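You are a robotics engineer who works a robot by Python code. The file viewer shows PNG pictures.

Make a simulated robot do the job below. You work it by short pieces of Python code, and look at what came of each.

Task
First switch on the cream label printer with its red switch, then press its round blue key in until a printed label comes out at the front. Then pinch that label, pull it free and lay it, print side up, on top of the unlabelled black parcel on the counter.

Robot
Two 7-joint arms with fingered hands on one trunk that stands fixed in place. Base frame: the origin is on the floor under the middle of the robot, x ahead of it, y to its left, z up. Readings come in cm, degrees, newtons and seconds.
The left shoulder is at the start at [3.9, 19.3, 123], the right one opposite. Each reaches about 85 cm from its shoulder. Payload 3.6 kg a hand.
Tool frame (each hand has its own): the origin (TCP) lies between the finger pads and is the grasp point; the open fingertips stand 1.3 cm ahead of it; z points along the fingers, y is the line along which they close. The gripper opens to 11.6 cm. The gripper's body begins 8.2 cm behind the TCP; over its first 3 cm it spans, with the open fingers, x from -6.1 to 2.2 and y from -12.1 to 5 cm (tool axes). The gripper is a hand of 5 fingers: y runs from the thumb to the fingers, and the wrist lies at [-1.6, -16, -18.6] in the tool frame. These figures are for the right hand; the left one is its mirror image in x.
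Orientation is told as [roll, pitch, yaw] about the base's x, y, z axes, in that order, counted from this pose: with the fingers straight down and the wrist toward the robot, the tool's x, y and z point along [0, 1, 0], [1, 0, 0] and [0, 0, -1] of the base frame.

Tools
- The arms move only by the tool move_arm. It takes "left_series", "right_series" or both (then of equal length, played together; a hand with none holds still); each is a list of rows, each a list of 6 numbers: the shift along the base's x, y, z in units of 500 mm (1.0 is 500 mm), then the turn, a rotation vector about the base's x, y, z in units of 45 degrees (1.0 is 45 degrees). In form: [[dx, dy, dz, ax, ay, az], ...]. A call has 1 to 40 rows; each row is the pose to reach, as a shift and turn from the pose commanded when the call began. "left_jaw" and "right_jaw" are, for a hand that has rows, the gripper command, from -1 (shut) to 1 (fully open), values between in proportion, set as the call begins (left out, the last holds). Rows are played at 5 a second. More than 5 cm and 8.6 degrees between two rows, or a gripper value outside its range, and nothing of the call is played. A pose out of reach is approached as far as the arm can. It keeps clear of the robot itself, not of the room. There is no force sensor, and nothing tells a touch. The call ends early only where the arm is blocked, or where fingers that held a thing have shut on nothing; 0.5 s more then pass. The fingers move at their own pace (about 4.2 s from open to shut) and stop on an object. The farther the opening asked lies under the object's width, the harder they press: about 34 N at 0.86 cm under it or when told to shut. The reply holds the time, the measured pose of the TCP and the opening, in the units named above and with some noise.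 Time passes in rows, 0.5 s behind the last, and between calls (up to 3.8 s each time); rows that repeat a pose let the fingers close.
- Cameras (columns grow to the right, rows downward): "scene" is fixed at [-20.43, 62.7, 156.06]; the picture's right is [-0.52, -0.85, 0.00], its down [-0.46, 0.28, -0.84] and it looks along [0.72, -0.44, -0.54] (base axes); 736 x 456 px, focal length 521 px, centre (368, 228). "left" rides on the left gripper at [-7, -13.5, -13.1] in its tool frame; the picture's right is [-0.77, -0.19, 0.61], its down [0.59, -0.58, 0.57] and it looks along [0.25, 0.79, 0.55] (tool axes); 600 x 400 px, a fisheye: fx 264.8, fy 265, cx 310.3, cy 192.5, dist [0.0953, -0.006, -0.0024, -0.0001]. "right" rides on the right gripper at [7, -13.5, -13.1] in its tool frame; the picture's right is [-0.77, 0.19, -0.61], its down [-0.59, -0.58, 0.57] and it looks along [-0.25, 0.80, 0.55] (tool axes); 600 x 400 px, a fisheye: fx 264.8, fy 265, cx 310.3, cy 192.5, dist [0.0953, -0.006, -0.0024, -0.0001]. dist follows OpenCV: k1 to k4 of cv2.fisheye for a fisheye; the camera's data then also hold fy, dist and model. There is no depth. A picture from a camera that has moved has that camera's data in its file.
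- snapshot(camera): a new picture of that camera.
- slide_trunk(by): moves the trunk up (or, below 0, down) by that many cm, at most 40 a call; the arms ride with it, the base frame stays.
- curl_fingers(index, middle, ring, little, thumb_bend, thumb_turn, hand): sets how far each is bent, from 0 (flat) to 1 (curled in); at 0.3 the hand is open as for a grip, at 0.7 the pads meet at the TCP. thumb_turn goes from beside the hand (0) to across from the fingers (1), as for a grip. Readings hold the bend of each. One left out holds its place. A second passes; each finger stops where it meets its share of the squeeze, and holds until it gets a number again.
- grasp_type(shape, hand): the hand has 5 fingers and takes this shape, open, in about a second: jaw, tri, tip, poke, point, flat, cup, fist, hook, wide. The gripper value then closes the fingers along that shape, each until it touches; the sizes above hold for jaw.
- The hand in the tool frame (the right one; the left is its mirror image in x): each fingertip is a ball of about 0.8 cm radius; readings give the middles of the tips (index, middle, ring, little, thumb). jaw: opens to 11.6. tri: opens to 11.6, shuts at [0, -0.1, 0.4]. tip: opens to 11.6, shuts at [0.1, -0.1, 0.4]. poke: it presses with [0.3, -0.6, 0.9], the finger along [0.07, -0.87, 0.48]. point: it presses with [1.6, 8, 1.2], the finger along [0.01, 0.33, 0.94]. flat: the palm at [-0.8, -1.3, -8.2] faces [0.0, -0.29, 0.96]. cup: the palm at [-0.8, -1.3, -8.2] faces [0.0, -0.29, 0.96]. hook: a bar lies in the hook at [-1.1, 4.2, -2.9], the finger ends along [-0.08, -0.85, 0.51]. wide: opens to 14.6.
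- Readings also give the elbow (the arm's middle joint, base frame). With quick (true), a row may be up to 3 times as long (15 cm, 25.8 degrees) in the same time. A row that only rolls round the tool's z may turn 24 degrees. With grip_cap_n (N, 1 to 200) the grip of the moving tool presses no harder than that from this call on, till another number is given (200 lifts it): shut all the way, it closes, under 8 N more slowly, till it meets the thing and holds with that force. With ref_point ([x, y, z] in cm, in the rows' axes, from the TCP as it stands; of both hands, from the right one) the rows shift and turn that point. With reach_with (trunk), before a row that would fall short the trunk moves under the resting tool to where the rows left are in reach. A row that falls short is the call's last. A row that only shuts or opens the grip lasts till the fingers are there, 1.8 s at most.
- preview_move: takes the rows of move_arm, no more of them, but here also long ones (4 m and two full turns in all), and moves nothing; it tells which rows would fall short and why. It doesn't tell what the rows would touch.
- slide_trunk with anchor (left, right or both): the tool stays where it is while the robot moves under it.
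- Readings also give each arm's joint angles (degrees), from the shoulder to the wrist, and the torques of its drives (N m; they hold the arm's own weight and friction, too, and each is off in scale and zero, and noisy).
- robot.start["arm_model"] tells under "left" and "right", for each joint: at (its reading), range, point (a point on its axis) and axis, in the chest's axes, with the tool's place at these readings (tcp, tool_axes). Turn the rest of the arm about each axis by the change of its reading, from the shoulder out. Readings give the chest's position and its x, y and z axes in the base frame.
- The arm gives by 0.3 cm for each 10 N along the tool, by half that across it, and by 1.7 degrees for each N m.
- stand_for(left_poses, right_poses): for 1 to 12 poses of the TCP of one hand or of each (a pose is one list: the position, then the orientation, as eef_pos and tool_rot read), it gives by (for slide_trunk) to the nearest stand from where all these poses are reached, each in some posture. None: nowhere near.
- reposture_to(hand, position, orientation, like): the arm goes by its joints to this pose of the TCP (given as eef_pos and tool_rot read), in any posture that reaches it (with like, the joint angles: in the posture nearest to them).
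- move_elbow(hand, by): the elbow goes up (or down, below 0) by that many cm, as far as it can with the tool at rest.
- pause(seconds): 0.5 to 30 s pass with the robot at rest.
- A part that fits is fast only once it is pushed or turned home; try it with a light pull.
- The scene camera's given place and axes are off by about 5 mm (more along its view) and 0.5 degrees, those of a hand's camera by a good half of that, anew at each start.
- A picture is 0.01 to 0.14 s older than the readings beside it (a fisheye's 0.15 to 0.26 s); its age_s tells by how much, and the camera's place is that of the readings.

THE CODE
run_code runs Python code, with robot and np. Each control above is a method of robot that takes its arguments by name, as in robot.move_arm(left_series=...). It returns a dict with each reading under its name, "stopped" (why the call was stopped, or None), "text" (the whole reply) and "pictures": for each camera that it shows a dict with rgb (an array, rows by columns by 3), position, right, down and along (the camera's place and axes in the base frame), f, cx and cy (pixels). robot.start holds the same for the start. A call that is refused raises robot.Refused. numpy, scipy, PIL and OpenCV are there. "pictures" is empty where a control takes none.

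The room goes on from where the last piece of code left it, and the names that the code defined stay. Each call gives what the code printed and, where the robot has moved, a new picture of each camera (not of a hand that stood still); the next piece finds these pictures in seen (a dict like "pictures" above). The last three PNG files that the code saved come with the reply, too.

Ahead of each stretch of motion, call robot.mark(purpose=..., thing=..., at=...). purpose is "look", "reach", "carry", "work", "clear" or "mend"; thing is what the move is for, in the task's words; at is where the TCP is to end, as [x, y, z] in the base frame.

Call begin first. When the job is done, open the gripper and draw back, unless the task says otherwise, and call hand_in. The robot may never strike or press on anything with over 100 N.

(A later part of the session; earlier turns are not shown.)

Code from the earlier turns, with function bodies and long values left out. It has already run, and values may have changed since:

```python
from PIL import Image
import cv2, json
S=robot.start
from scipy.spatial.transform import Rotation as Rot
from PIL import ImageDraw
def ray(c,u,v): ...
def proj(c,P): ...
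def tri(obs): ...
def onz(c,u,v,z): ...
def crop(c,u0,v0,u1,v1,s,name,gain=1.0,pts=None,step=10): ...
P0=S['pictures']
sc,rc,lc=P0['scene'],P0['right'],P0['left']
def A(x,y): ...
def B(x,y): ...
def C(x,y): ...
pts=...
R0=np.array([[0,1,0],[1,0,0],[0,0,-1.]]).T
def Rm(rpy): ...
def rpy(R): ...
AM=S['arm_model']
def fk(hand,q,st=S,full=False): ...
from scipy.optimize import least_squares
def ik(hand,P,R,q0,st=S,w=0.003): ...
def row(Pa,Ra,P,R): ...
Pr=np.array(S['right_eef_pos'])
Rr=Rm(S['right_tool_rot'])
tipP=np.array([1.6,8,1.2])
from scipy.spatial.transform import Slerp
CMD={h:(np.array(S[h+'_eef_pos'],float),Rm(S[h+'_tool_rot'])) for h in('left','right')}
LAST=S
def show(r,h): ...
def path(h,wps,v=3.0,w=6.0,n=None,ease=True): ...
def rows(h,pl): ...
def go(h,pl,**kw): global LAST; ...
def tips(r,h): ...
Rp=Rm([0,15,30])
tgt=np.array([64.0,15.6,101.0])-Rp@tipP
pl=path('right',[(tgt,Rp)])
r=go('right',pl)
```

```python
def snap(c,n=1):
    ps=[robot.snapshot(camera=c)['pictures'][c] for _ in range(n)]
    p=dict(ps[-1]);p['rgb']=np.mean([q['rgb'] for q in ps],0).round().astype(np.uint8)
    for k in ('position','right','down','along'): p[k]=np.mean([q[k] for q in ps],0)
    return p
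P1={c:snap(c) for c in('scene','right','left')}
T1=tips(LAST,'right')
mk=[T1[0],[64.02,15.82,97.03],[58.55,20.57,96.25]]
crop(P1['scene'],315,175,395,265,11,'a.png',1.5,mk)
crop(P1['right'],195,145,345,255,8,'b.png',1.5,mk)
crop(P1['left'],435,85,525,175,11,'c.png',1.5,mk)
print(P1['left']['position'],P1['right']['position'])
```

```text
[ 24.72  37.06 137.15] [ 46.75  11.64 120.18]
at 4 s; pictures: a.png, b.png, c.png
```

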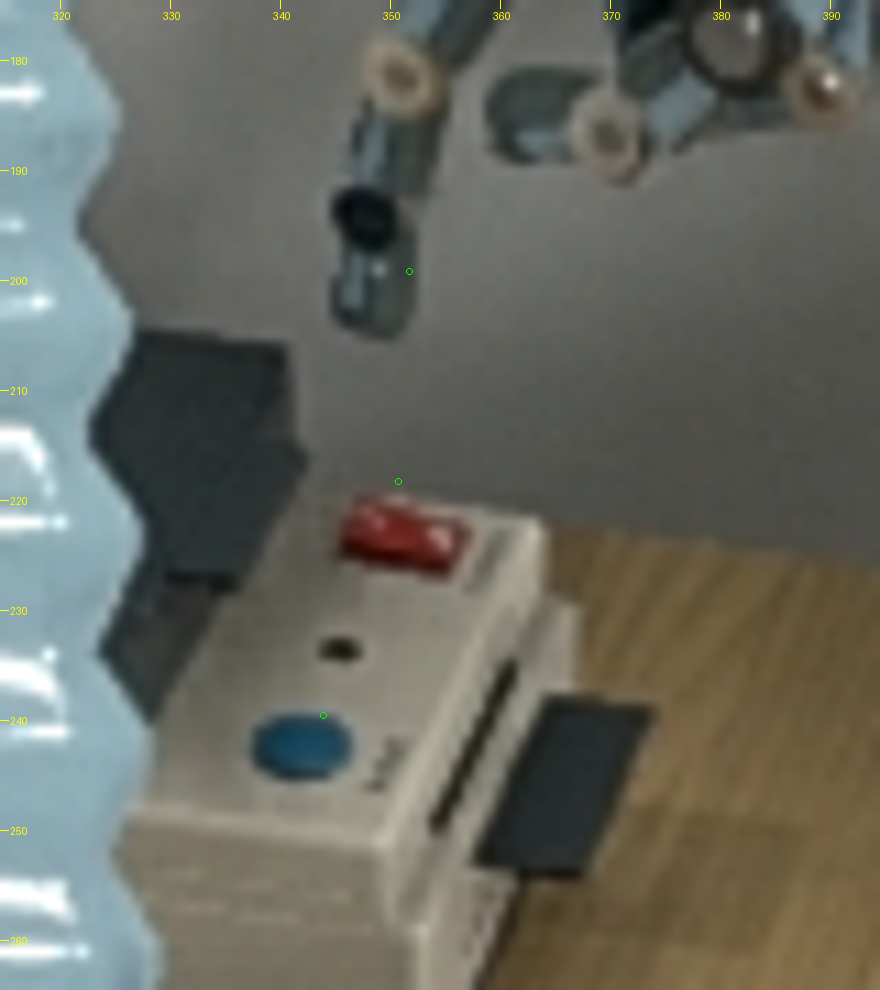

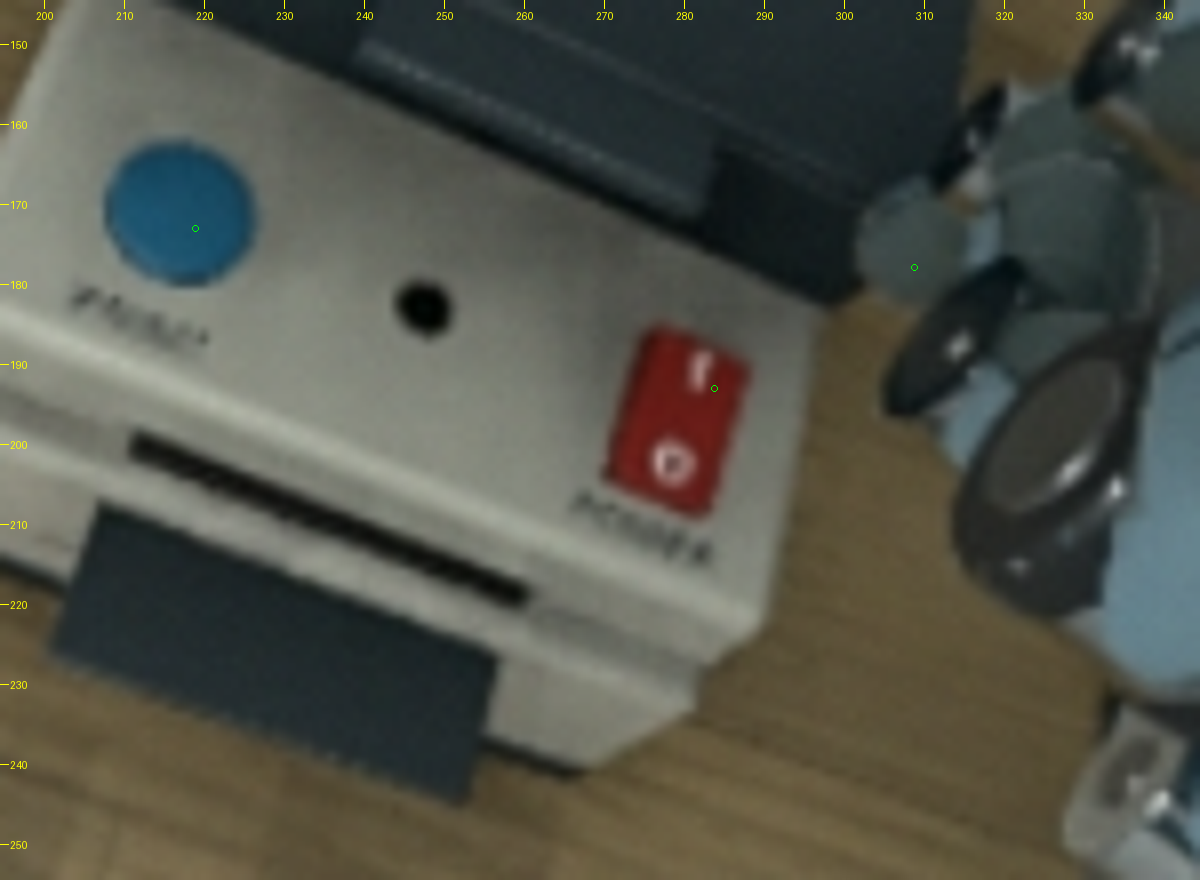

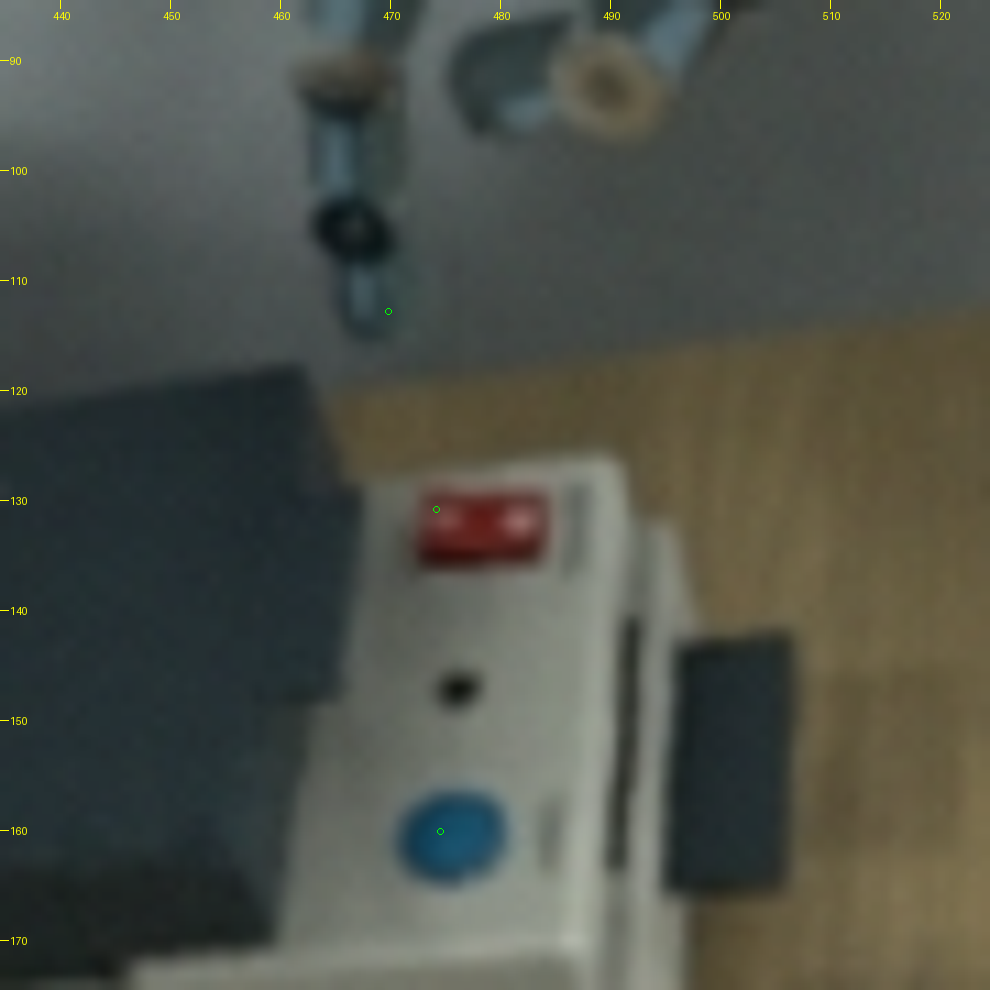

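```python
for k in P0: P0[k]['name']=k
for k in P1: P1[k]['name']=k
def D(x,y): return (P1['right'],195+x/8-.5,145+y/8-.5)
pts['blue'].append(D(181,212));pts['lamp'].append(D(424,308));pts['I'].append(D(701,370));pts['O'].append(D(673,463))
pts['trayFL'].append(D(48,655));pts['trayFR'].append(D(467,806));pts['trayBL'].append(D(100,502));pts['trayBR'].append(D(500,655))
pts['slotL'].append(D(130,442));pts['slotR'].append(D(529,599));pts['deckFR'].append(D(765,622))
known=[(T1[0],[(P1['scene'],315+374/11-.5,175+300/11-.5),D(911,243),(P1['left'],435+375/11-.5,85+305/11-.5)])]
CAL={k:np.zeros(6) for k in('scene','left','right')}
def cal(c,CALx=None):
    x=(CALx or CAL)[c['name']]
    M=np.array([c['right'],c['down'],c['along']]).T
    M2=M@Rot.from_rotvec(np.radians(x[:3])).as_matrix()
    d=dict(c);d['position']=c['position']+M@x[3:];d['right'],d['down'],d['along']=M2.T
    return d
def ba():
    names=list(pts);X0=np.concatenate([tri(pts[k])[0] for k in names])
    sig={'scene':np.array([.4,.4,.4,.4,.4,.8]),'left':np.array([.25,.25,.25,.22,.22,.35]),'right':np.array([.25,.25,.25,.22,.22,.35])}
    def f(x):
        Cc={k:x[6*i:6*i+6] for i,k in enumerate(sig)};res=[Cc[k]/sig[k] for k in sig]
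        cache={}
        def cc(c):
            if id(c) not in cache: cache[id(c)]=cal(c,Cc)
            return cache[id(c)]
        for i,k in enumerate(names):
            for c,u,v in pts[k]: res.append((proj(cc(c),x[18+3*i:21+3*i])-[u,v])/0.6)
        for P,o in known:
            for c,u,v in o: res.append((proj(cc(c),P)-[u,v])/0.7)
        return np.concatenate(res)
    s=least_squares(f,np.r_[np.zeros(18),X0])
    for i,k in enumerate(sig): CAL[k]=s.x[6*i:6*i+6];print(k,CAL[k].round(2))
    cov=np.linalg.inv(s.jac.T@s.jac);sd=np.sqrt(np.diag(cov))
    W={k:s.x[18+3*i:21+3*i] for i,k in enumerate(names)}
    for i,k in enumerate(names): print(k,W[k].round(2),sd[18+3*i:21+3*i].round(2))
    print('rms',np.sqrt(np.mean(s.fun**2)),s.fun[-6:].round(1))
    return W
pts['dk1']=[(sc,199.7,365.7),(lc,369.3,317.3)];pts['dk2']=[(sc,240.3,376),(lc,403,331.3)];pts['dk3']=[(sc,198,441.3),(lc,373.3,397.5)]
W=ba()
```

```text
scene [ 0.26  0.23 -0.14  0.22 -0.02 -0.3 ]
left [ 0.01 -0.02  0.    0.12 -0.    0.05]
right [-0.36 -0.03  0.03  0.03  0.18 -0.39]
blue [58.15 20.53 96.37] [0.14 0.08 0.19]
lamp [60.76 18.21 96.3 ] [0.15 0.07 0.2 ]
I [63.75 15.8  96.97] [0.18 0.07 0.21]
O [62.79 14.84 96.75] [0.17 0.07 0.21]
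trayFL [54.78 16.35 93.85] [0.12 0.07 0.21]
trayFR [58.93 12.16 93.97] [0.15 0.07 0.23]
trayBL [56.3  17.91 93.96] [0.13 0.07 0.2 ]
trayBR [60.54 13.76 93.89] [0.16 0.07 0.23]
slotL [56.85 18.43 94.45] [0.13 0.07 0.2 ]
slotR [60.97 14.23 94.63] [0.16 0.07 0.22]
deckFL [54.85 20.62 96.15] [0.15 0.09 0.21]
deckFR [63.17 12.35 96.18] [0.18 0.08 0.23]
footFL [54.34 20.11 89.93] [0.15 0.09 0.24]
lidFR [66.87 15.98 99.43] [0.22 0.1  0.22]
tableFR [61.81 -3.74 89.26] [0.24 0.18 0.34]
tableBR [99.58 34.08 89.51] [0.52 0.17 0.37]
sheetFR [42.5  23.31 89.5 ] [0.11 0.1  0.24]
dk1 [46.82 54.36 89.48] [0.29 0.22 0.4 ]
dk2 [41.11 49.29 89.5 ] [0.24 0.19 0.38]
dk3 [32.59 58.75 89.4 ] [0.22 0.24 0.38]
rms 0.3192370703482448 [ 0.3 -0.2  0.3 -0.3  1.2  0.7]
at 4 s; pictures: none, as the robot has not moved
```

```python
ix=np.array([1.58,7.73,0.44])
def tcp_ix(p,R=Rp): return np.array(p)-R@ix
end=tcp_ix([63.8,15.85,97.25])
robot.mark(purpose='work',thing='red switch of the label printer',at=end.round(1).tolist())
pl=[(tcp_ix(p),Rp) for p in ([63.95,15.65,100.6],[63.82,15.82,99.4],[63.8,15.85,98.5],[63.8,15.85,97.95],[63.8,15.85,97.55],[63.8,15.85,97.25])]
r=go('right',pl)
print(tips(r,'right')[0])
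def look():
    P={}
    for c in('scene','right','left'):
        p=snap(c);p['name']=c;P[c]=cal(p);P[c]['raw']=p
    return P
P2=look()
crop(P2['scene'],315,185,395,275,10,'a.png',1.5,[tips(r,'right')[0]])
crop(P2['right'],205,125,355,235,7,'b.png',1.5,[tips(r,'right')[0]])
crop(P2['left'],435,95,525,185,10,'c.png',1.5,[tips(r,'right')[0]])
```

```text
stopped: None t 5.8
  eef_pos [58.33, 10.84, 99.62]
  tool_rot [0.0, 14.7, 29.9]
  gripper_width 10.79
  bend [0.23, 1.0, 1.0, 1.0, 1.0, 0.88]
  fingertips [[1.64, 7.74, 0.44], [-1.02, -2.72, -5.39], [-2.52, -3.11, -6.02], [-3.81, -3.23, -6.64], [1.81, 2.96, -3.69]]
  joint angles [84.4, 27.2, -69.1, 80.9, -118.7, 66.1, -135.8]
  joint torques [17.4, 3.67, 6.43, -0.13, -0.83, -0.52, 0.27]
  elbow [37.1, -21.75, 121.42]
[63.90584269 15.93805721 97.2303157 ]
at 6 s; pictures: scene, right, a.png, b.png, c.png
```

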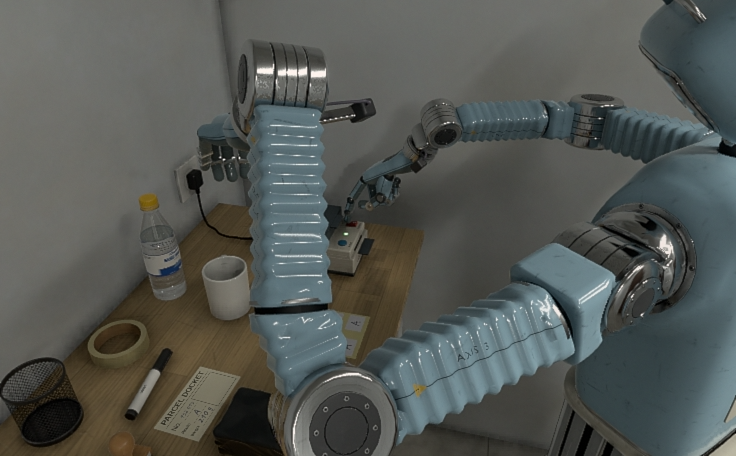

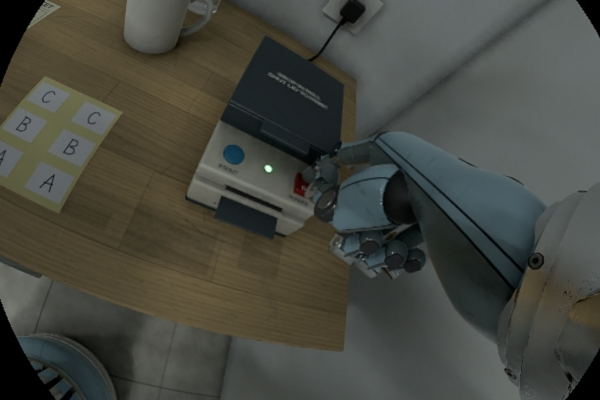

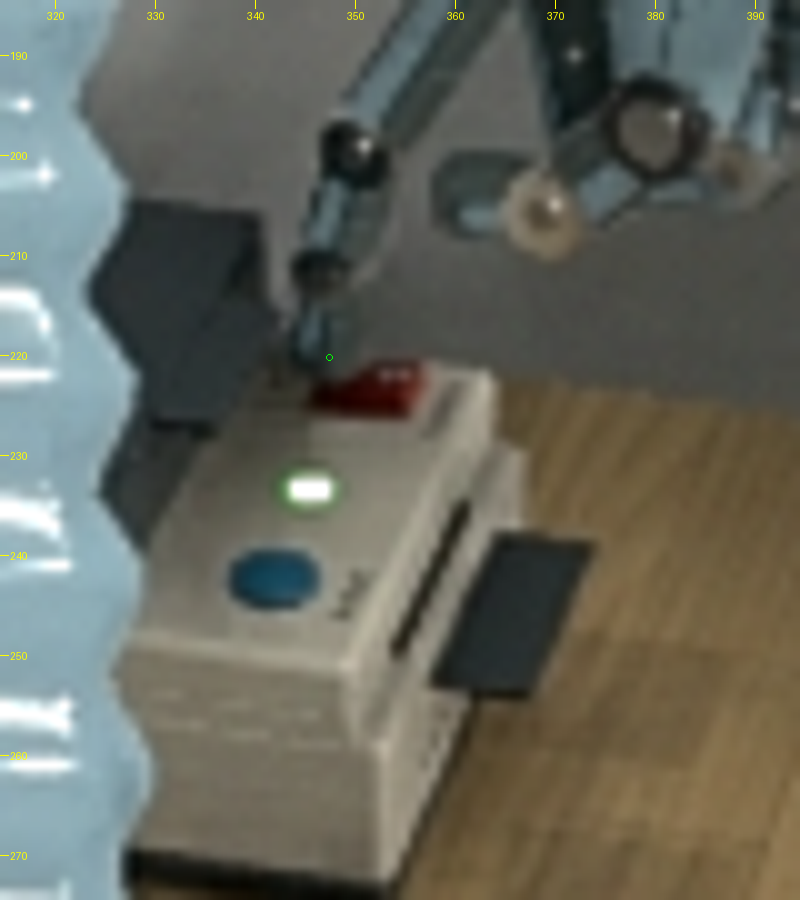

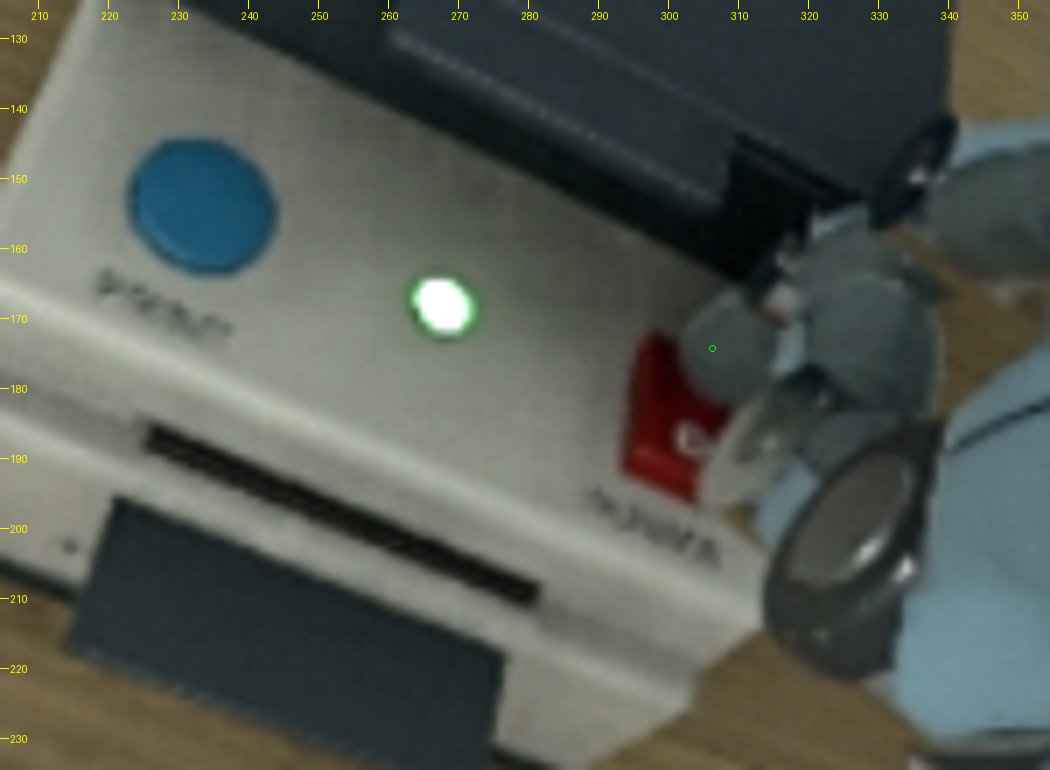

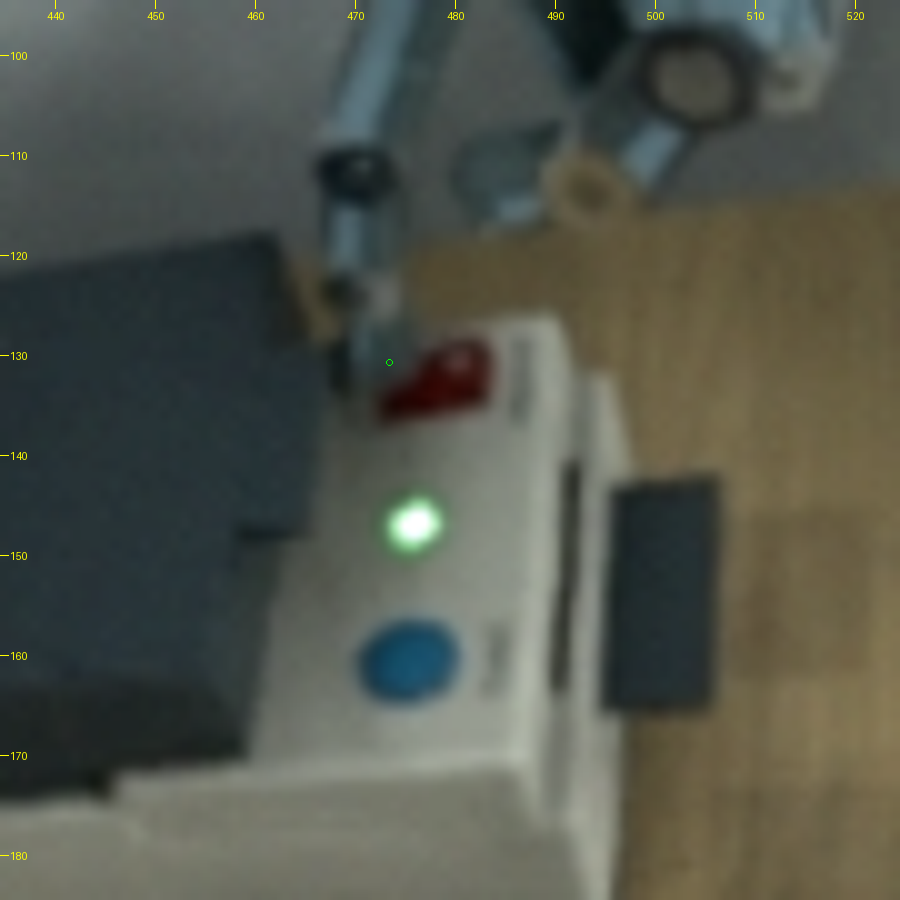

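```python
K=np.array([58.15,20.52])
robot.mark(purpose='reach',thing='round blue key of the label printer',at=tcp_ix([*K,97.9]).round(1).tolist())
pl=[(tcp_ix(p),Rp) for p in ([63.7,15.75,98.1],[63.0,15.8,99.1],[61.4,17.1,99.5],[59.6,18.9,99.4],[58.45,20.2,98.8],[*K,97.9])]
r=go('right',pl)
robot.mark(purpose='work',thing='round blue key of the label printer',at=tcp_ix([*K,96.7]).round(1).tolist())
pl=[(tcp_ix(p),Rp) for p in ([*K,97.4],[*K,97.0],[*K,96.7])]
r=go('right',pl)
print(tips(r,'right')[0])
P3=look()
crop(P3['scene'],315,195,405,285,10,'a.png',1.5,[tips(r,'right')[0]])
crop(P3['right'],235,135,385,265,7,'b.png',1.5,[tips(r,'right')[0]])
crop(P3['left'],445,105,535,195,10,'c.png',1.5,[tips(r,'right')[0]])
```

```text
stopped: None t 7.4
  eef_pos [52.49, 15.49, 100.26]
  tool_rot [-0.1, 15.0, 29.8]
  gripper_width 10.79
  bend [0.23, 1.0, 1.0, 1.0, 1.0, 0.88]
  fingertips [[1.55, 7.73, 0.44], [-1.02, -2.72, -5.39], [-2.52, -3.11, -6.02], [-3.81, -3.23, -6.64], [1.81, 2.96, -3.69]]
  joint angles [86.1, 23.0, -69.6, 88.8, -122.6, 72.6, -124.3]
  joint torques [17.14, 4.42, 8.07, 0.16, -0.98, -0.72, 0.2]
  elbow [37.25, -19.23, 121.74]
stopped: None t 8.4
  eef_pos [52.67, 15.39, 99.38]
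  tool_rot [0.1, 14.4, 29.9]
  gripper_width 0.0
  bend [0.23, 1.0, 1.0, 1.0, 1.0, 0.88]
  fingertips [[1.54, 7.82, 0.5], [-1.02, -2.72, -5.39], [-2.52, -3.11, -6.02], [-3.81, -3.23, -6.64], [1.81, 2.96, -3.69]]
  joint angles [85.1, 22.8, -70.4, 88.9, -124.1, 71.4, -123.7]
  joint torques [14.89, 3.88, 6.11, -0.17, -0.78, -0.24, 0.26]
  elbow [37.34, -19.72, 121.09]
[58.3608341  20.43983015 96.9535576 ]
at 8 s; pictures: scene, right, a.png, b.png, c.png
```

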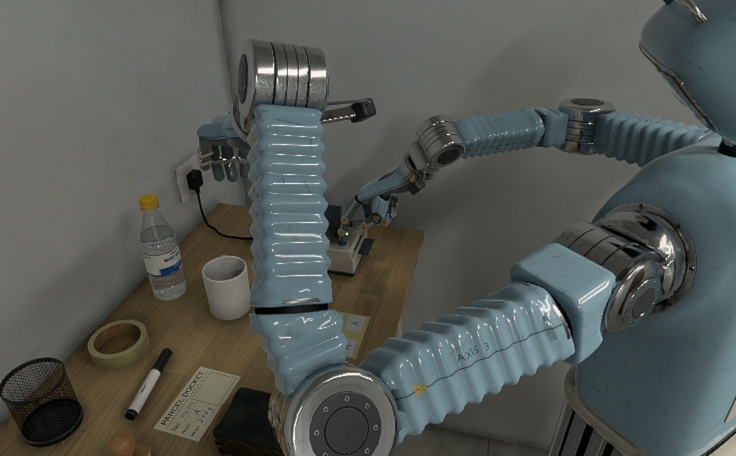

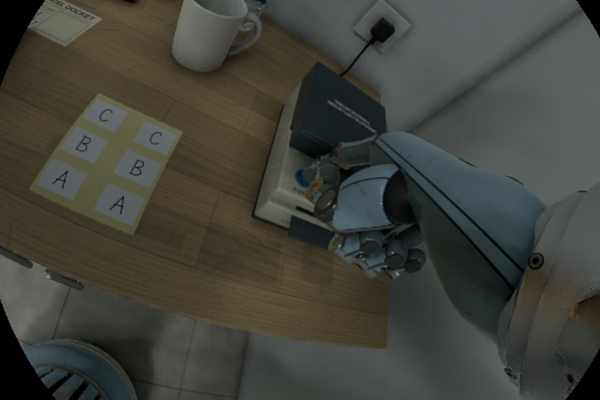

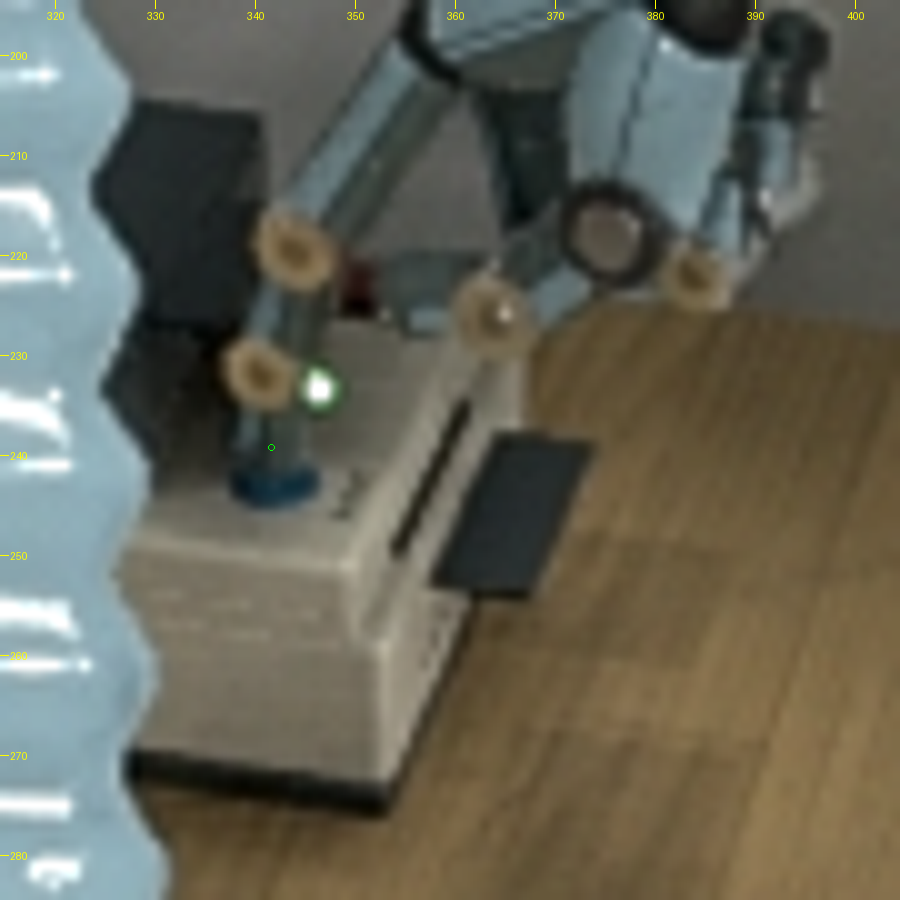

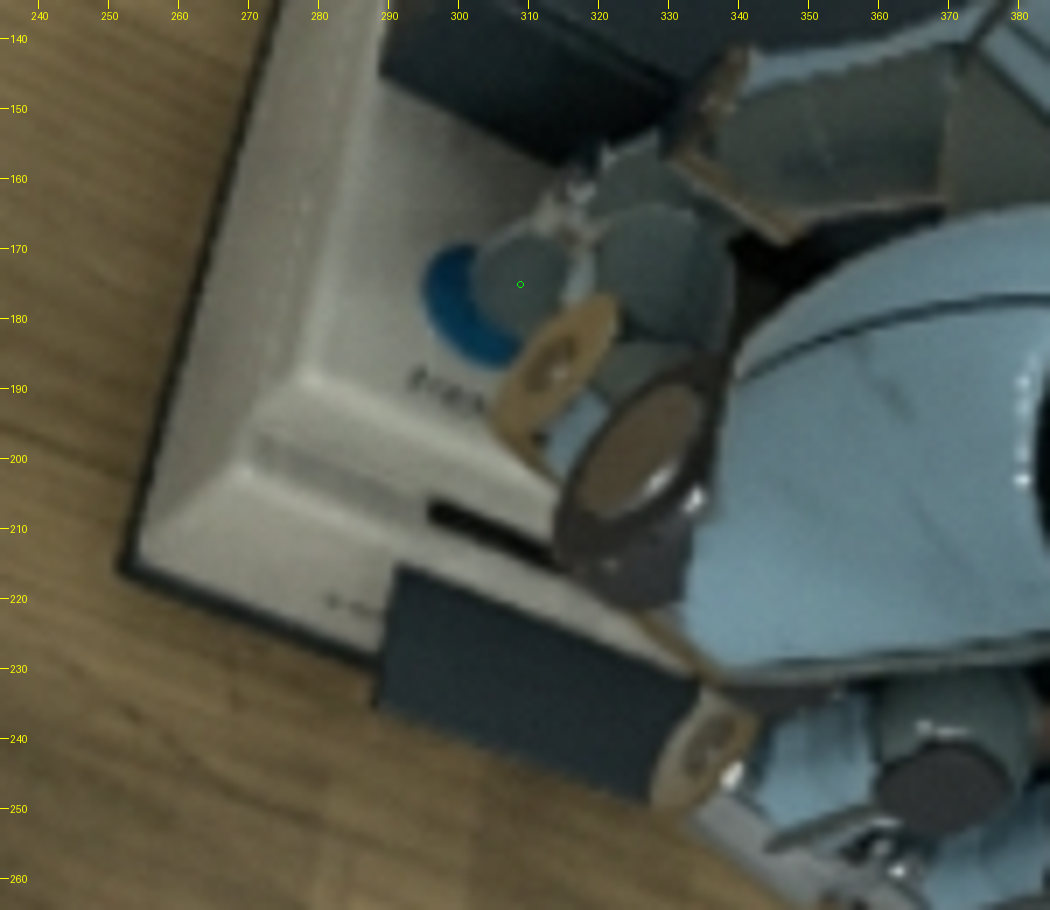

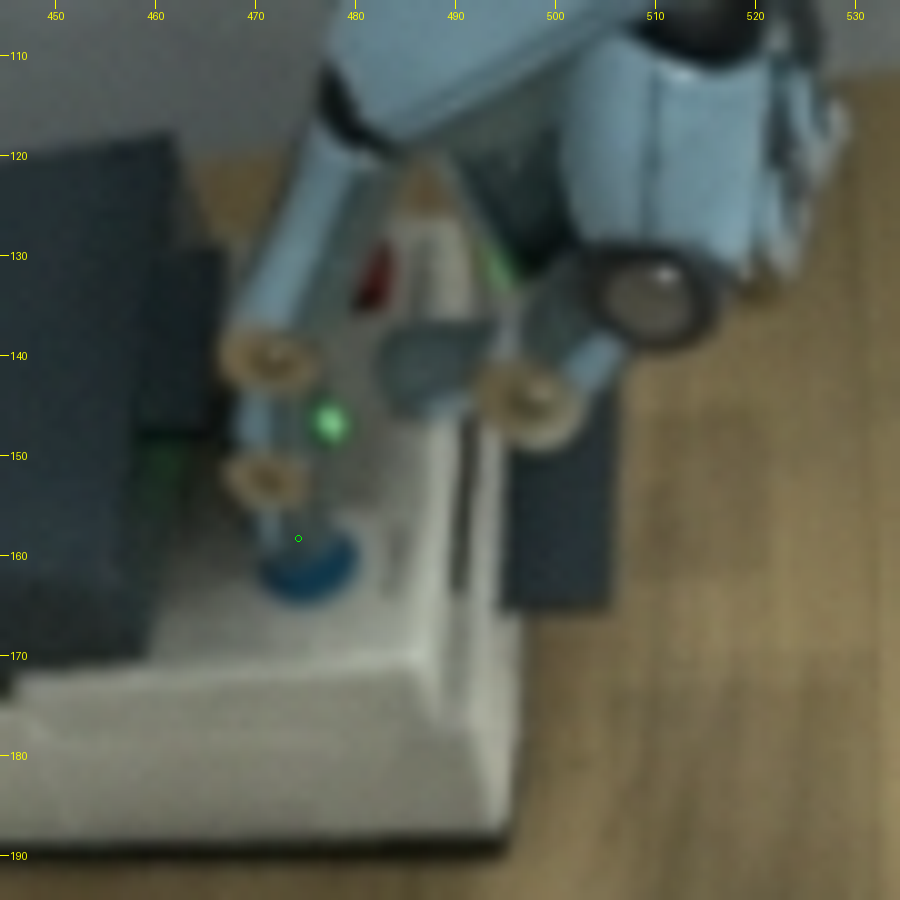

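```python
r=robot.pause(seconds=1.0);LAST=r;show(r,'right');print(tips(r,'right')[0])
P3=look()
crop(P3['scene'],315,195,405,285,10,'a.png',1.5,[tips(r,'right')[0]])
crop(P3['right'],235,135,385,265,7,'b.png',1.5,[tips(r,'right')[0]])
```

```text
stopped: None t 9.4
  eef_pos [52.68, 15.39, 99.39]
  tool_rot [0.1, 14.3, 29.9]
  gripper_width 0.0
  bend [0.23, 1.0, 1.0, 1.0, 1.0, 0.88]
  fingertips [[1.58, 7.74, 0.37], [-1.02, -2.72, -5.39], [-2.52, -3.11, -6.02], [-3.81, -3.23, -6.64], [1.81, 2.96, -3.69]]
  joint angles [85.0, 22.9, -70.4, 89.1, -124.3, 71.3, -123.6]
  joint torques [15.42, 3.57, 6.03, -0.11, -0.65, -0.21, 0.21]
  elbow [37.2, -19.56, 121.15]
[58.31531706 20.45378624 97.12236454]
at 9 s; pictures: scene, a.png, b.png
```

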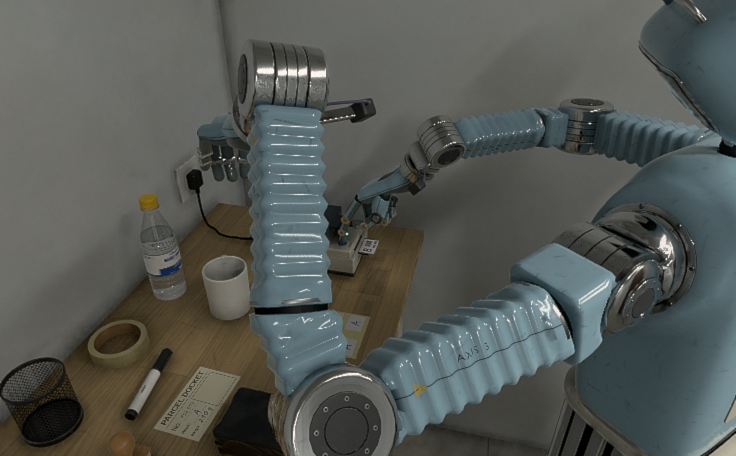

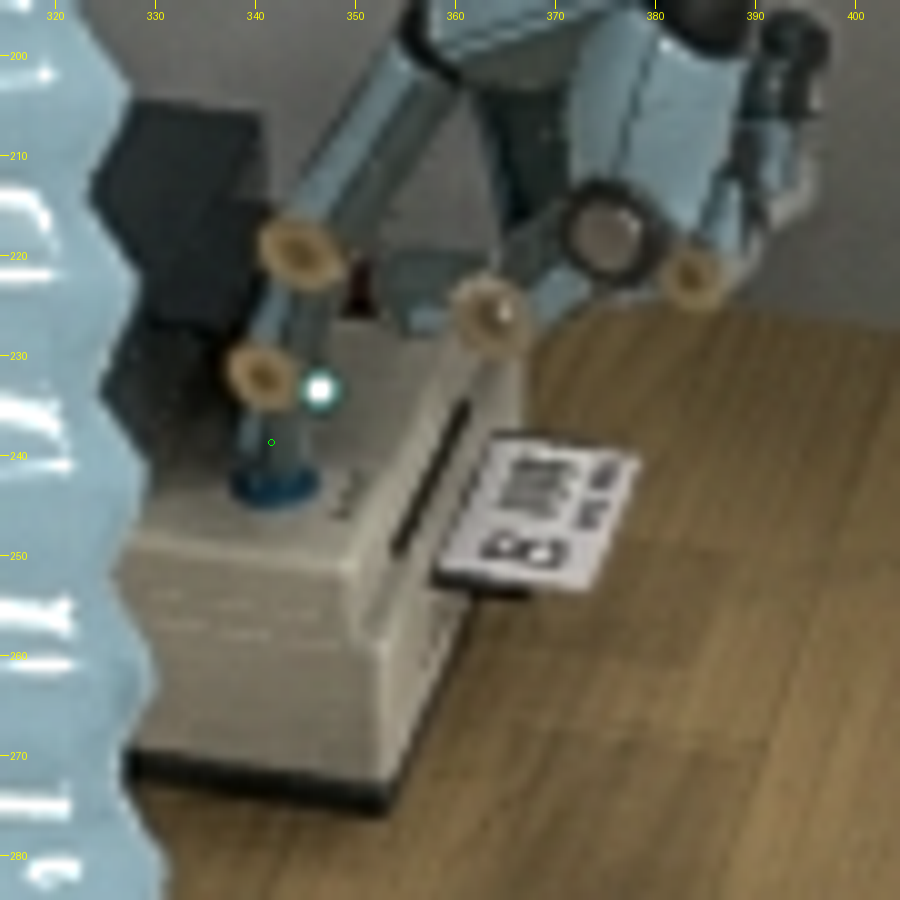

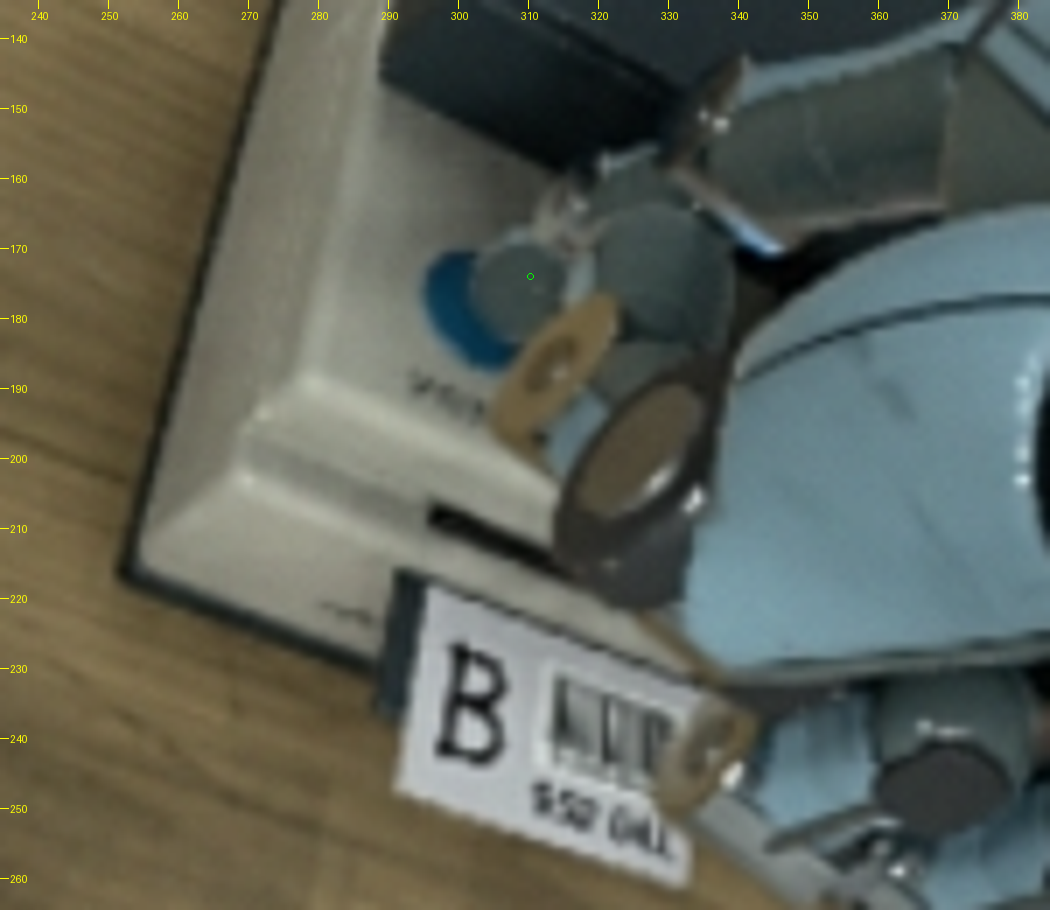

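```python
P4=look()
crop(P4['scene'],335,215,395,275,15,'a.png',1.3)
crop(P4['right'],265,185,355,275,10,'b.png',1.5)
crop(P4['left'],465,120,525,180,15,'c.png',1.5)
```

```text
at 9 s; pictures: a.png, b.png, c.png
```

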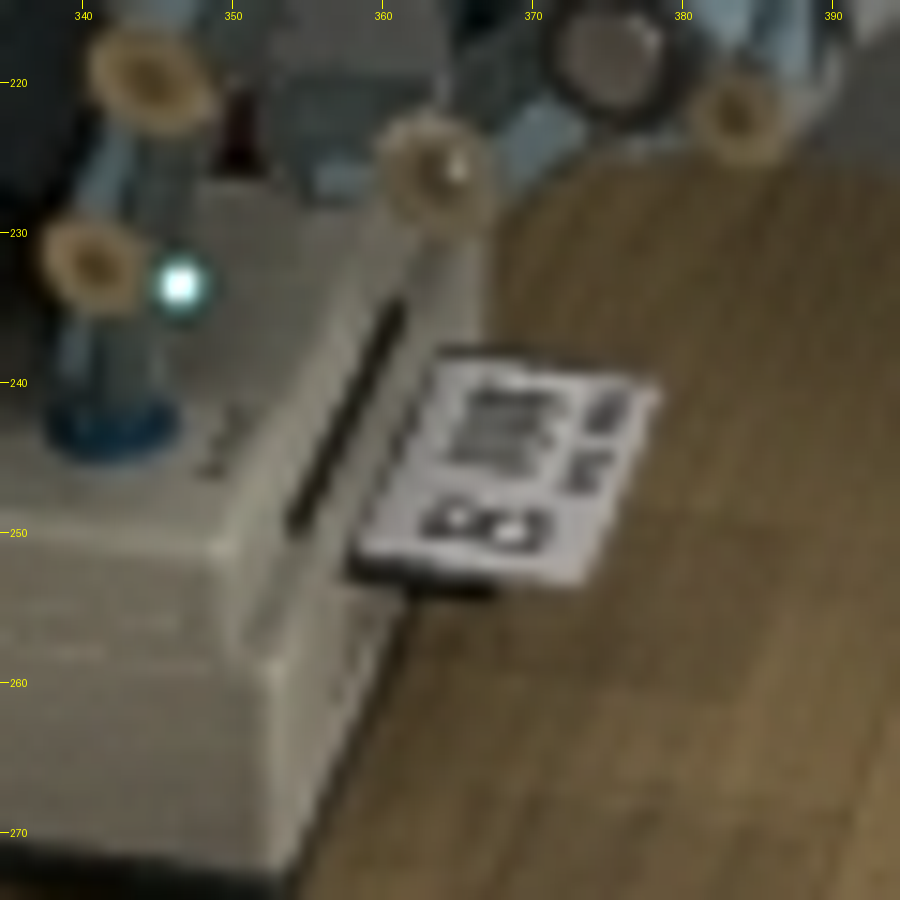

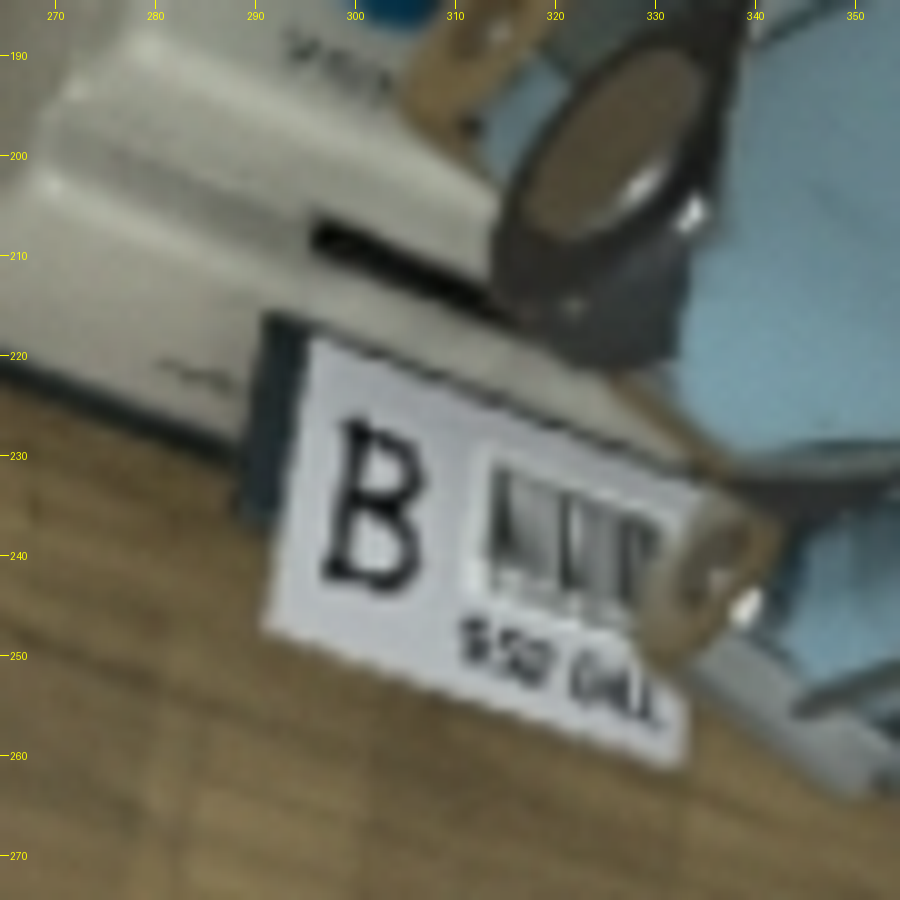

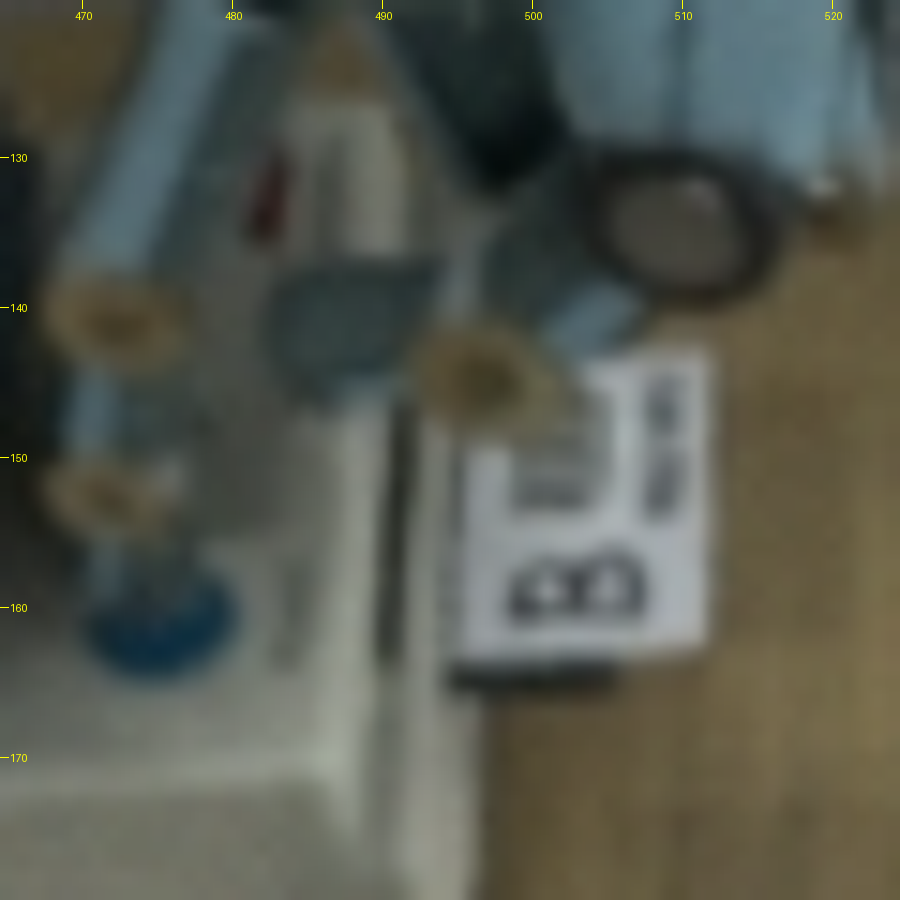

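```python
def px(c,u0,v0,s): return lambda x,y:(c,u0+x/s-.5,v0+y/s-.5)
a=px(P4['scene'],335,215,15);b=px(P4['right'],265,185,10);c=px(P4['left'],465,120,15)
eS=np.array([1,1,0])/2**.5;eR=np.array([1,-1,0])/2**.5;eZ=np.array([0,0,1.])
def srz(P): return np.round([P@eS,P@eR,P[2]],2)
def xyz(s,r,z): return s*eS+r*eR+z*eZ
for k,o in {'FL':[a(584,585),b(261,628),c(707,648)],'FR':[a(662,382),b(682,773),c(712,349)],'BL':[a(358,552),b(312,335),c(462,657)],'trayBL':[a(342,573),b(264,312),c(446,692)]}.items():
    P,e=tri(o);print(k,P,srz(P),e)
for k in W: print(k,srz(W[k]))
scc,lcc=cal(sc),cal(lc)
P,e=tri([(scc,240.5,387),(lcc,399,365)]);print(P,srz(P),e)
for z in (93.5,94):
  print(z,[srz(onz(*o,z)) for o in [(scc,240,386.5),(scc,212.5,433),(scc,280,449),(scc,270,393),(lcc,398,364),(lcc,473,391),(lcc,385,399)]])
```

```text
FL [54.22 15.25 94.03] [49.12 27.56 94.03] [[0.1, -0.1], [0.6, -0.3], [0.1, 0.4]]
FR [57.77 11.68 94.1 ] [49.11 32.59 94.1 ] [[0.3, 0.1], [0.8, -0.7], [0.1, 0.4]]
BL [56.49 17.48 94.04] [52.3  27.58 94.04] [[0.4, -0.1], [0.7, -0.2], [-0.2, 0.6]]
trayBL [56.21 17.94 93.98] [52.43 27.06 93.98] [[0.2, -0.0], [1.0, -0.6], [0.1, 0.6]]
blue [55.63 26.6  96.37]
lamp [55.84 30.09 96.3 ]
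I [56.25 33.91 96.97]
O [54.89 33.9  96.75]
trayFL [50.29 27.17 93.85]
trayFR [50.27 33.07 93.97]
trayBL [52.48 27.15 93.96]
trayBR [52.53 33.08 93.89]
slotL [53.23 27.17 94.45]
slotR [53.18 33.05 94.63]
deckFL [53.37 24.2  96.15]
deckFR [53.4  35.94 96.18]
footFL [52.65 24.2  89.93]
lidFR [58.59 35.99 99.43]
tableFR [41.07 46.35 89.26]
tableBR [94.51 46.32 89.51]
sheetFR [46.54 13.57 89.5 ]
dk1 [71.54 -5.33 89.48]
dk2 [63.92 -5.78 89.5 ]
dk3 [ 64.59 -18.5   89.4 ]
[34.96 50.88 93.9 ] [ 60.7  -11.26  93.9 ] [[0.0, 0.0], [-0.0, -0.0]]
93.5 [array([ 61.02, -10.88,  93.5 ]), array([ 61.15, -19.32,  93.5 ]), array([ 51.14, -19.42,  93.5 ]), array([ 56.11, -10.94,  93.5 ]), array([ 61.06, -11.19,  93.5 ]), array([ 49.03, -11.14,  93.5 ]), array([ 60.88, -17.01,  93.5 ])]
94 [array([ 60.76, -11.26,  94.  ]), array([ 60.9 , -19.63,  94.  ]), array([ 50.96, -19.74,  94.  ]), array([ 55.9 , -11.32,  94.  ]), array([ 60.86, -11.17,  94.  ]), array([ 48.97, -11.12,  94.  ]), array([ 60.68, -16.91,  94.  ])]
at 9 s; pictures: none, as the robot has not moved
```

```python
def ortho(c,O,ex,ey,xr,yr,s=30,gain=1.6,name='a.png',grid=2,pts=None):
    xs=np.arange(xr[0],xr[1],1/s);ys=np.arange(yr[1],yr[0],-1/s)
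    X,Y=np.meshgrid(xs,ys);P=np.array(O)+X[...,None]*ex+Y[...,None]*ey
    uv=proj(c,P).astype(np.float32)
    im=cv2.remap(c['rgb'],uv[...,0],uv[...,1],cv2.INTER_CUBIC)
    im=Image.fromarray(np.clip(im*gain,0,255).astype(np.uint8));d=ImageDraw.Draw(im,'RGBA')
    for x in np.arange(np.ceil(xr[0]/grid)*grid,xr[1],grid):
        u=(x-xr[0])*s;d.line([(u,0),(u,len(ys))],fill=(255,255,0,60));d.text((u+2,2),f'{x:g}',fill='yellow')
    for y in np.arange(np.ceil(yr[0]/grid)*grid,yr[1],grid):
        v=(yr[1]-y)*s;d.line([(0,v),(len(xs),v)],fill=(255,255,0,60));d.text((2,v+2),f'{y:g}',fill='yellow')
    if pts is not None:
        for p in pts:
            u=((p-O)@ex-xr[0])*s;v=(yr[1]-(p-O)@ey)*s;d.ellipse([u-3,v-3,u+3,v+3],outline='lime')
    im.save(name)
Rn=Rm(LAST['right_tool_rot']);On=np.array(LAST['right_eef_pos'])
ortho(P4['scene'],On+Rn[:,0]*0.5,Rn[:,2],Rn[:,1],(-24,4),(-20,10),name='a.png')
print('view dir in tool',Rn.T@(On-P4['scene']['position'])/np.linalg.norm(On-P4['scene']['position']))
Rs=Rm(S['right_tool_rot']);Os=np.array(S['right_eef_pos'])
ortho(scc,Os+Rs[:,0]*0.5,Rs[:,2],Rs[:,1],(-24,4),(-20,10),name='b.png')
Image.fromarray(np.clip(P4['left']['rgb']*1.5,0,255).astype(np.uint8)).resize((1200,800),Image.BICUBIC).save('c.png')
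G=xyz(50.0,30.1,94.05);PL=xyz(54,-15.4,96.2)
for h in('left','right'):
    for nm,p in [('a45',[*G,0,-65,45]),('a30',[*G,0,-65,30]),('b',[*G,0,75,-135]),('pl45',[*PL,0,-35,45]),('pl90',[*PL,0,-35,90]),('pl135',[*PL,0,-35,135]),('plb',[*PL,0,35,-135])]:
        try:
            r=robot.stand_for(**{h+'_poses':[[float(v) for v in p]]});print(h,nm,r['text'][:150])
        except Exception as e: print(h,nm,e)
```

```text
view dir in tool [-0.74515238  0.50774921  0.43236404]
left a45 by: -10.0
left a30 by: -10.0
left b by: -30.0
left pl45 by: 0.0
left pl90 by: 0.0
left pl135 by: 0.0
left plb by: 0.0
right a45 by: -10.0
right a30 by: -10.0
right b by: 0.0
right pl45 by: None
right pl90 by: -20.0
right pl135 by: None
right plb by: None
at 9 s; pictures: scene, a.png, b.png, c.png
```

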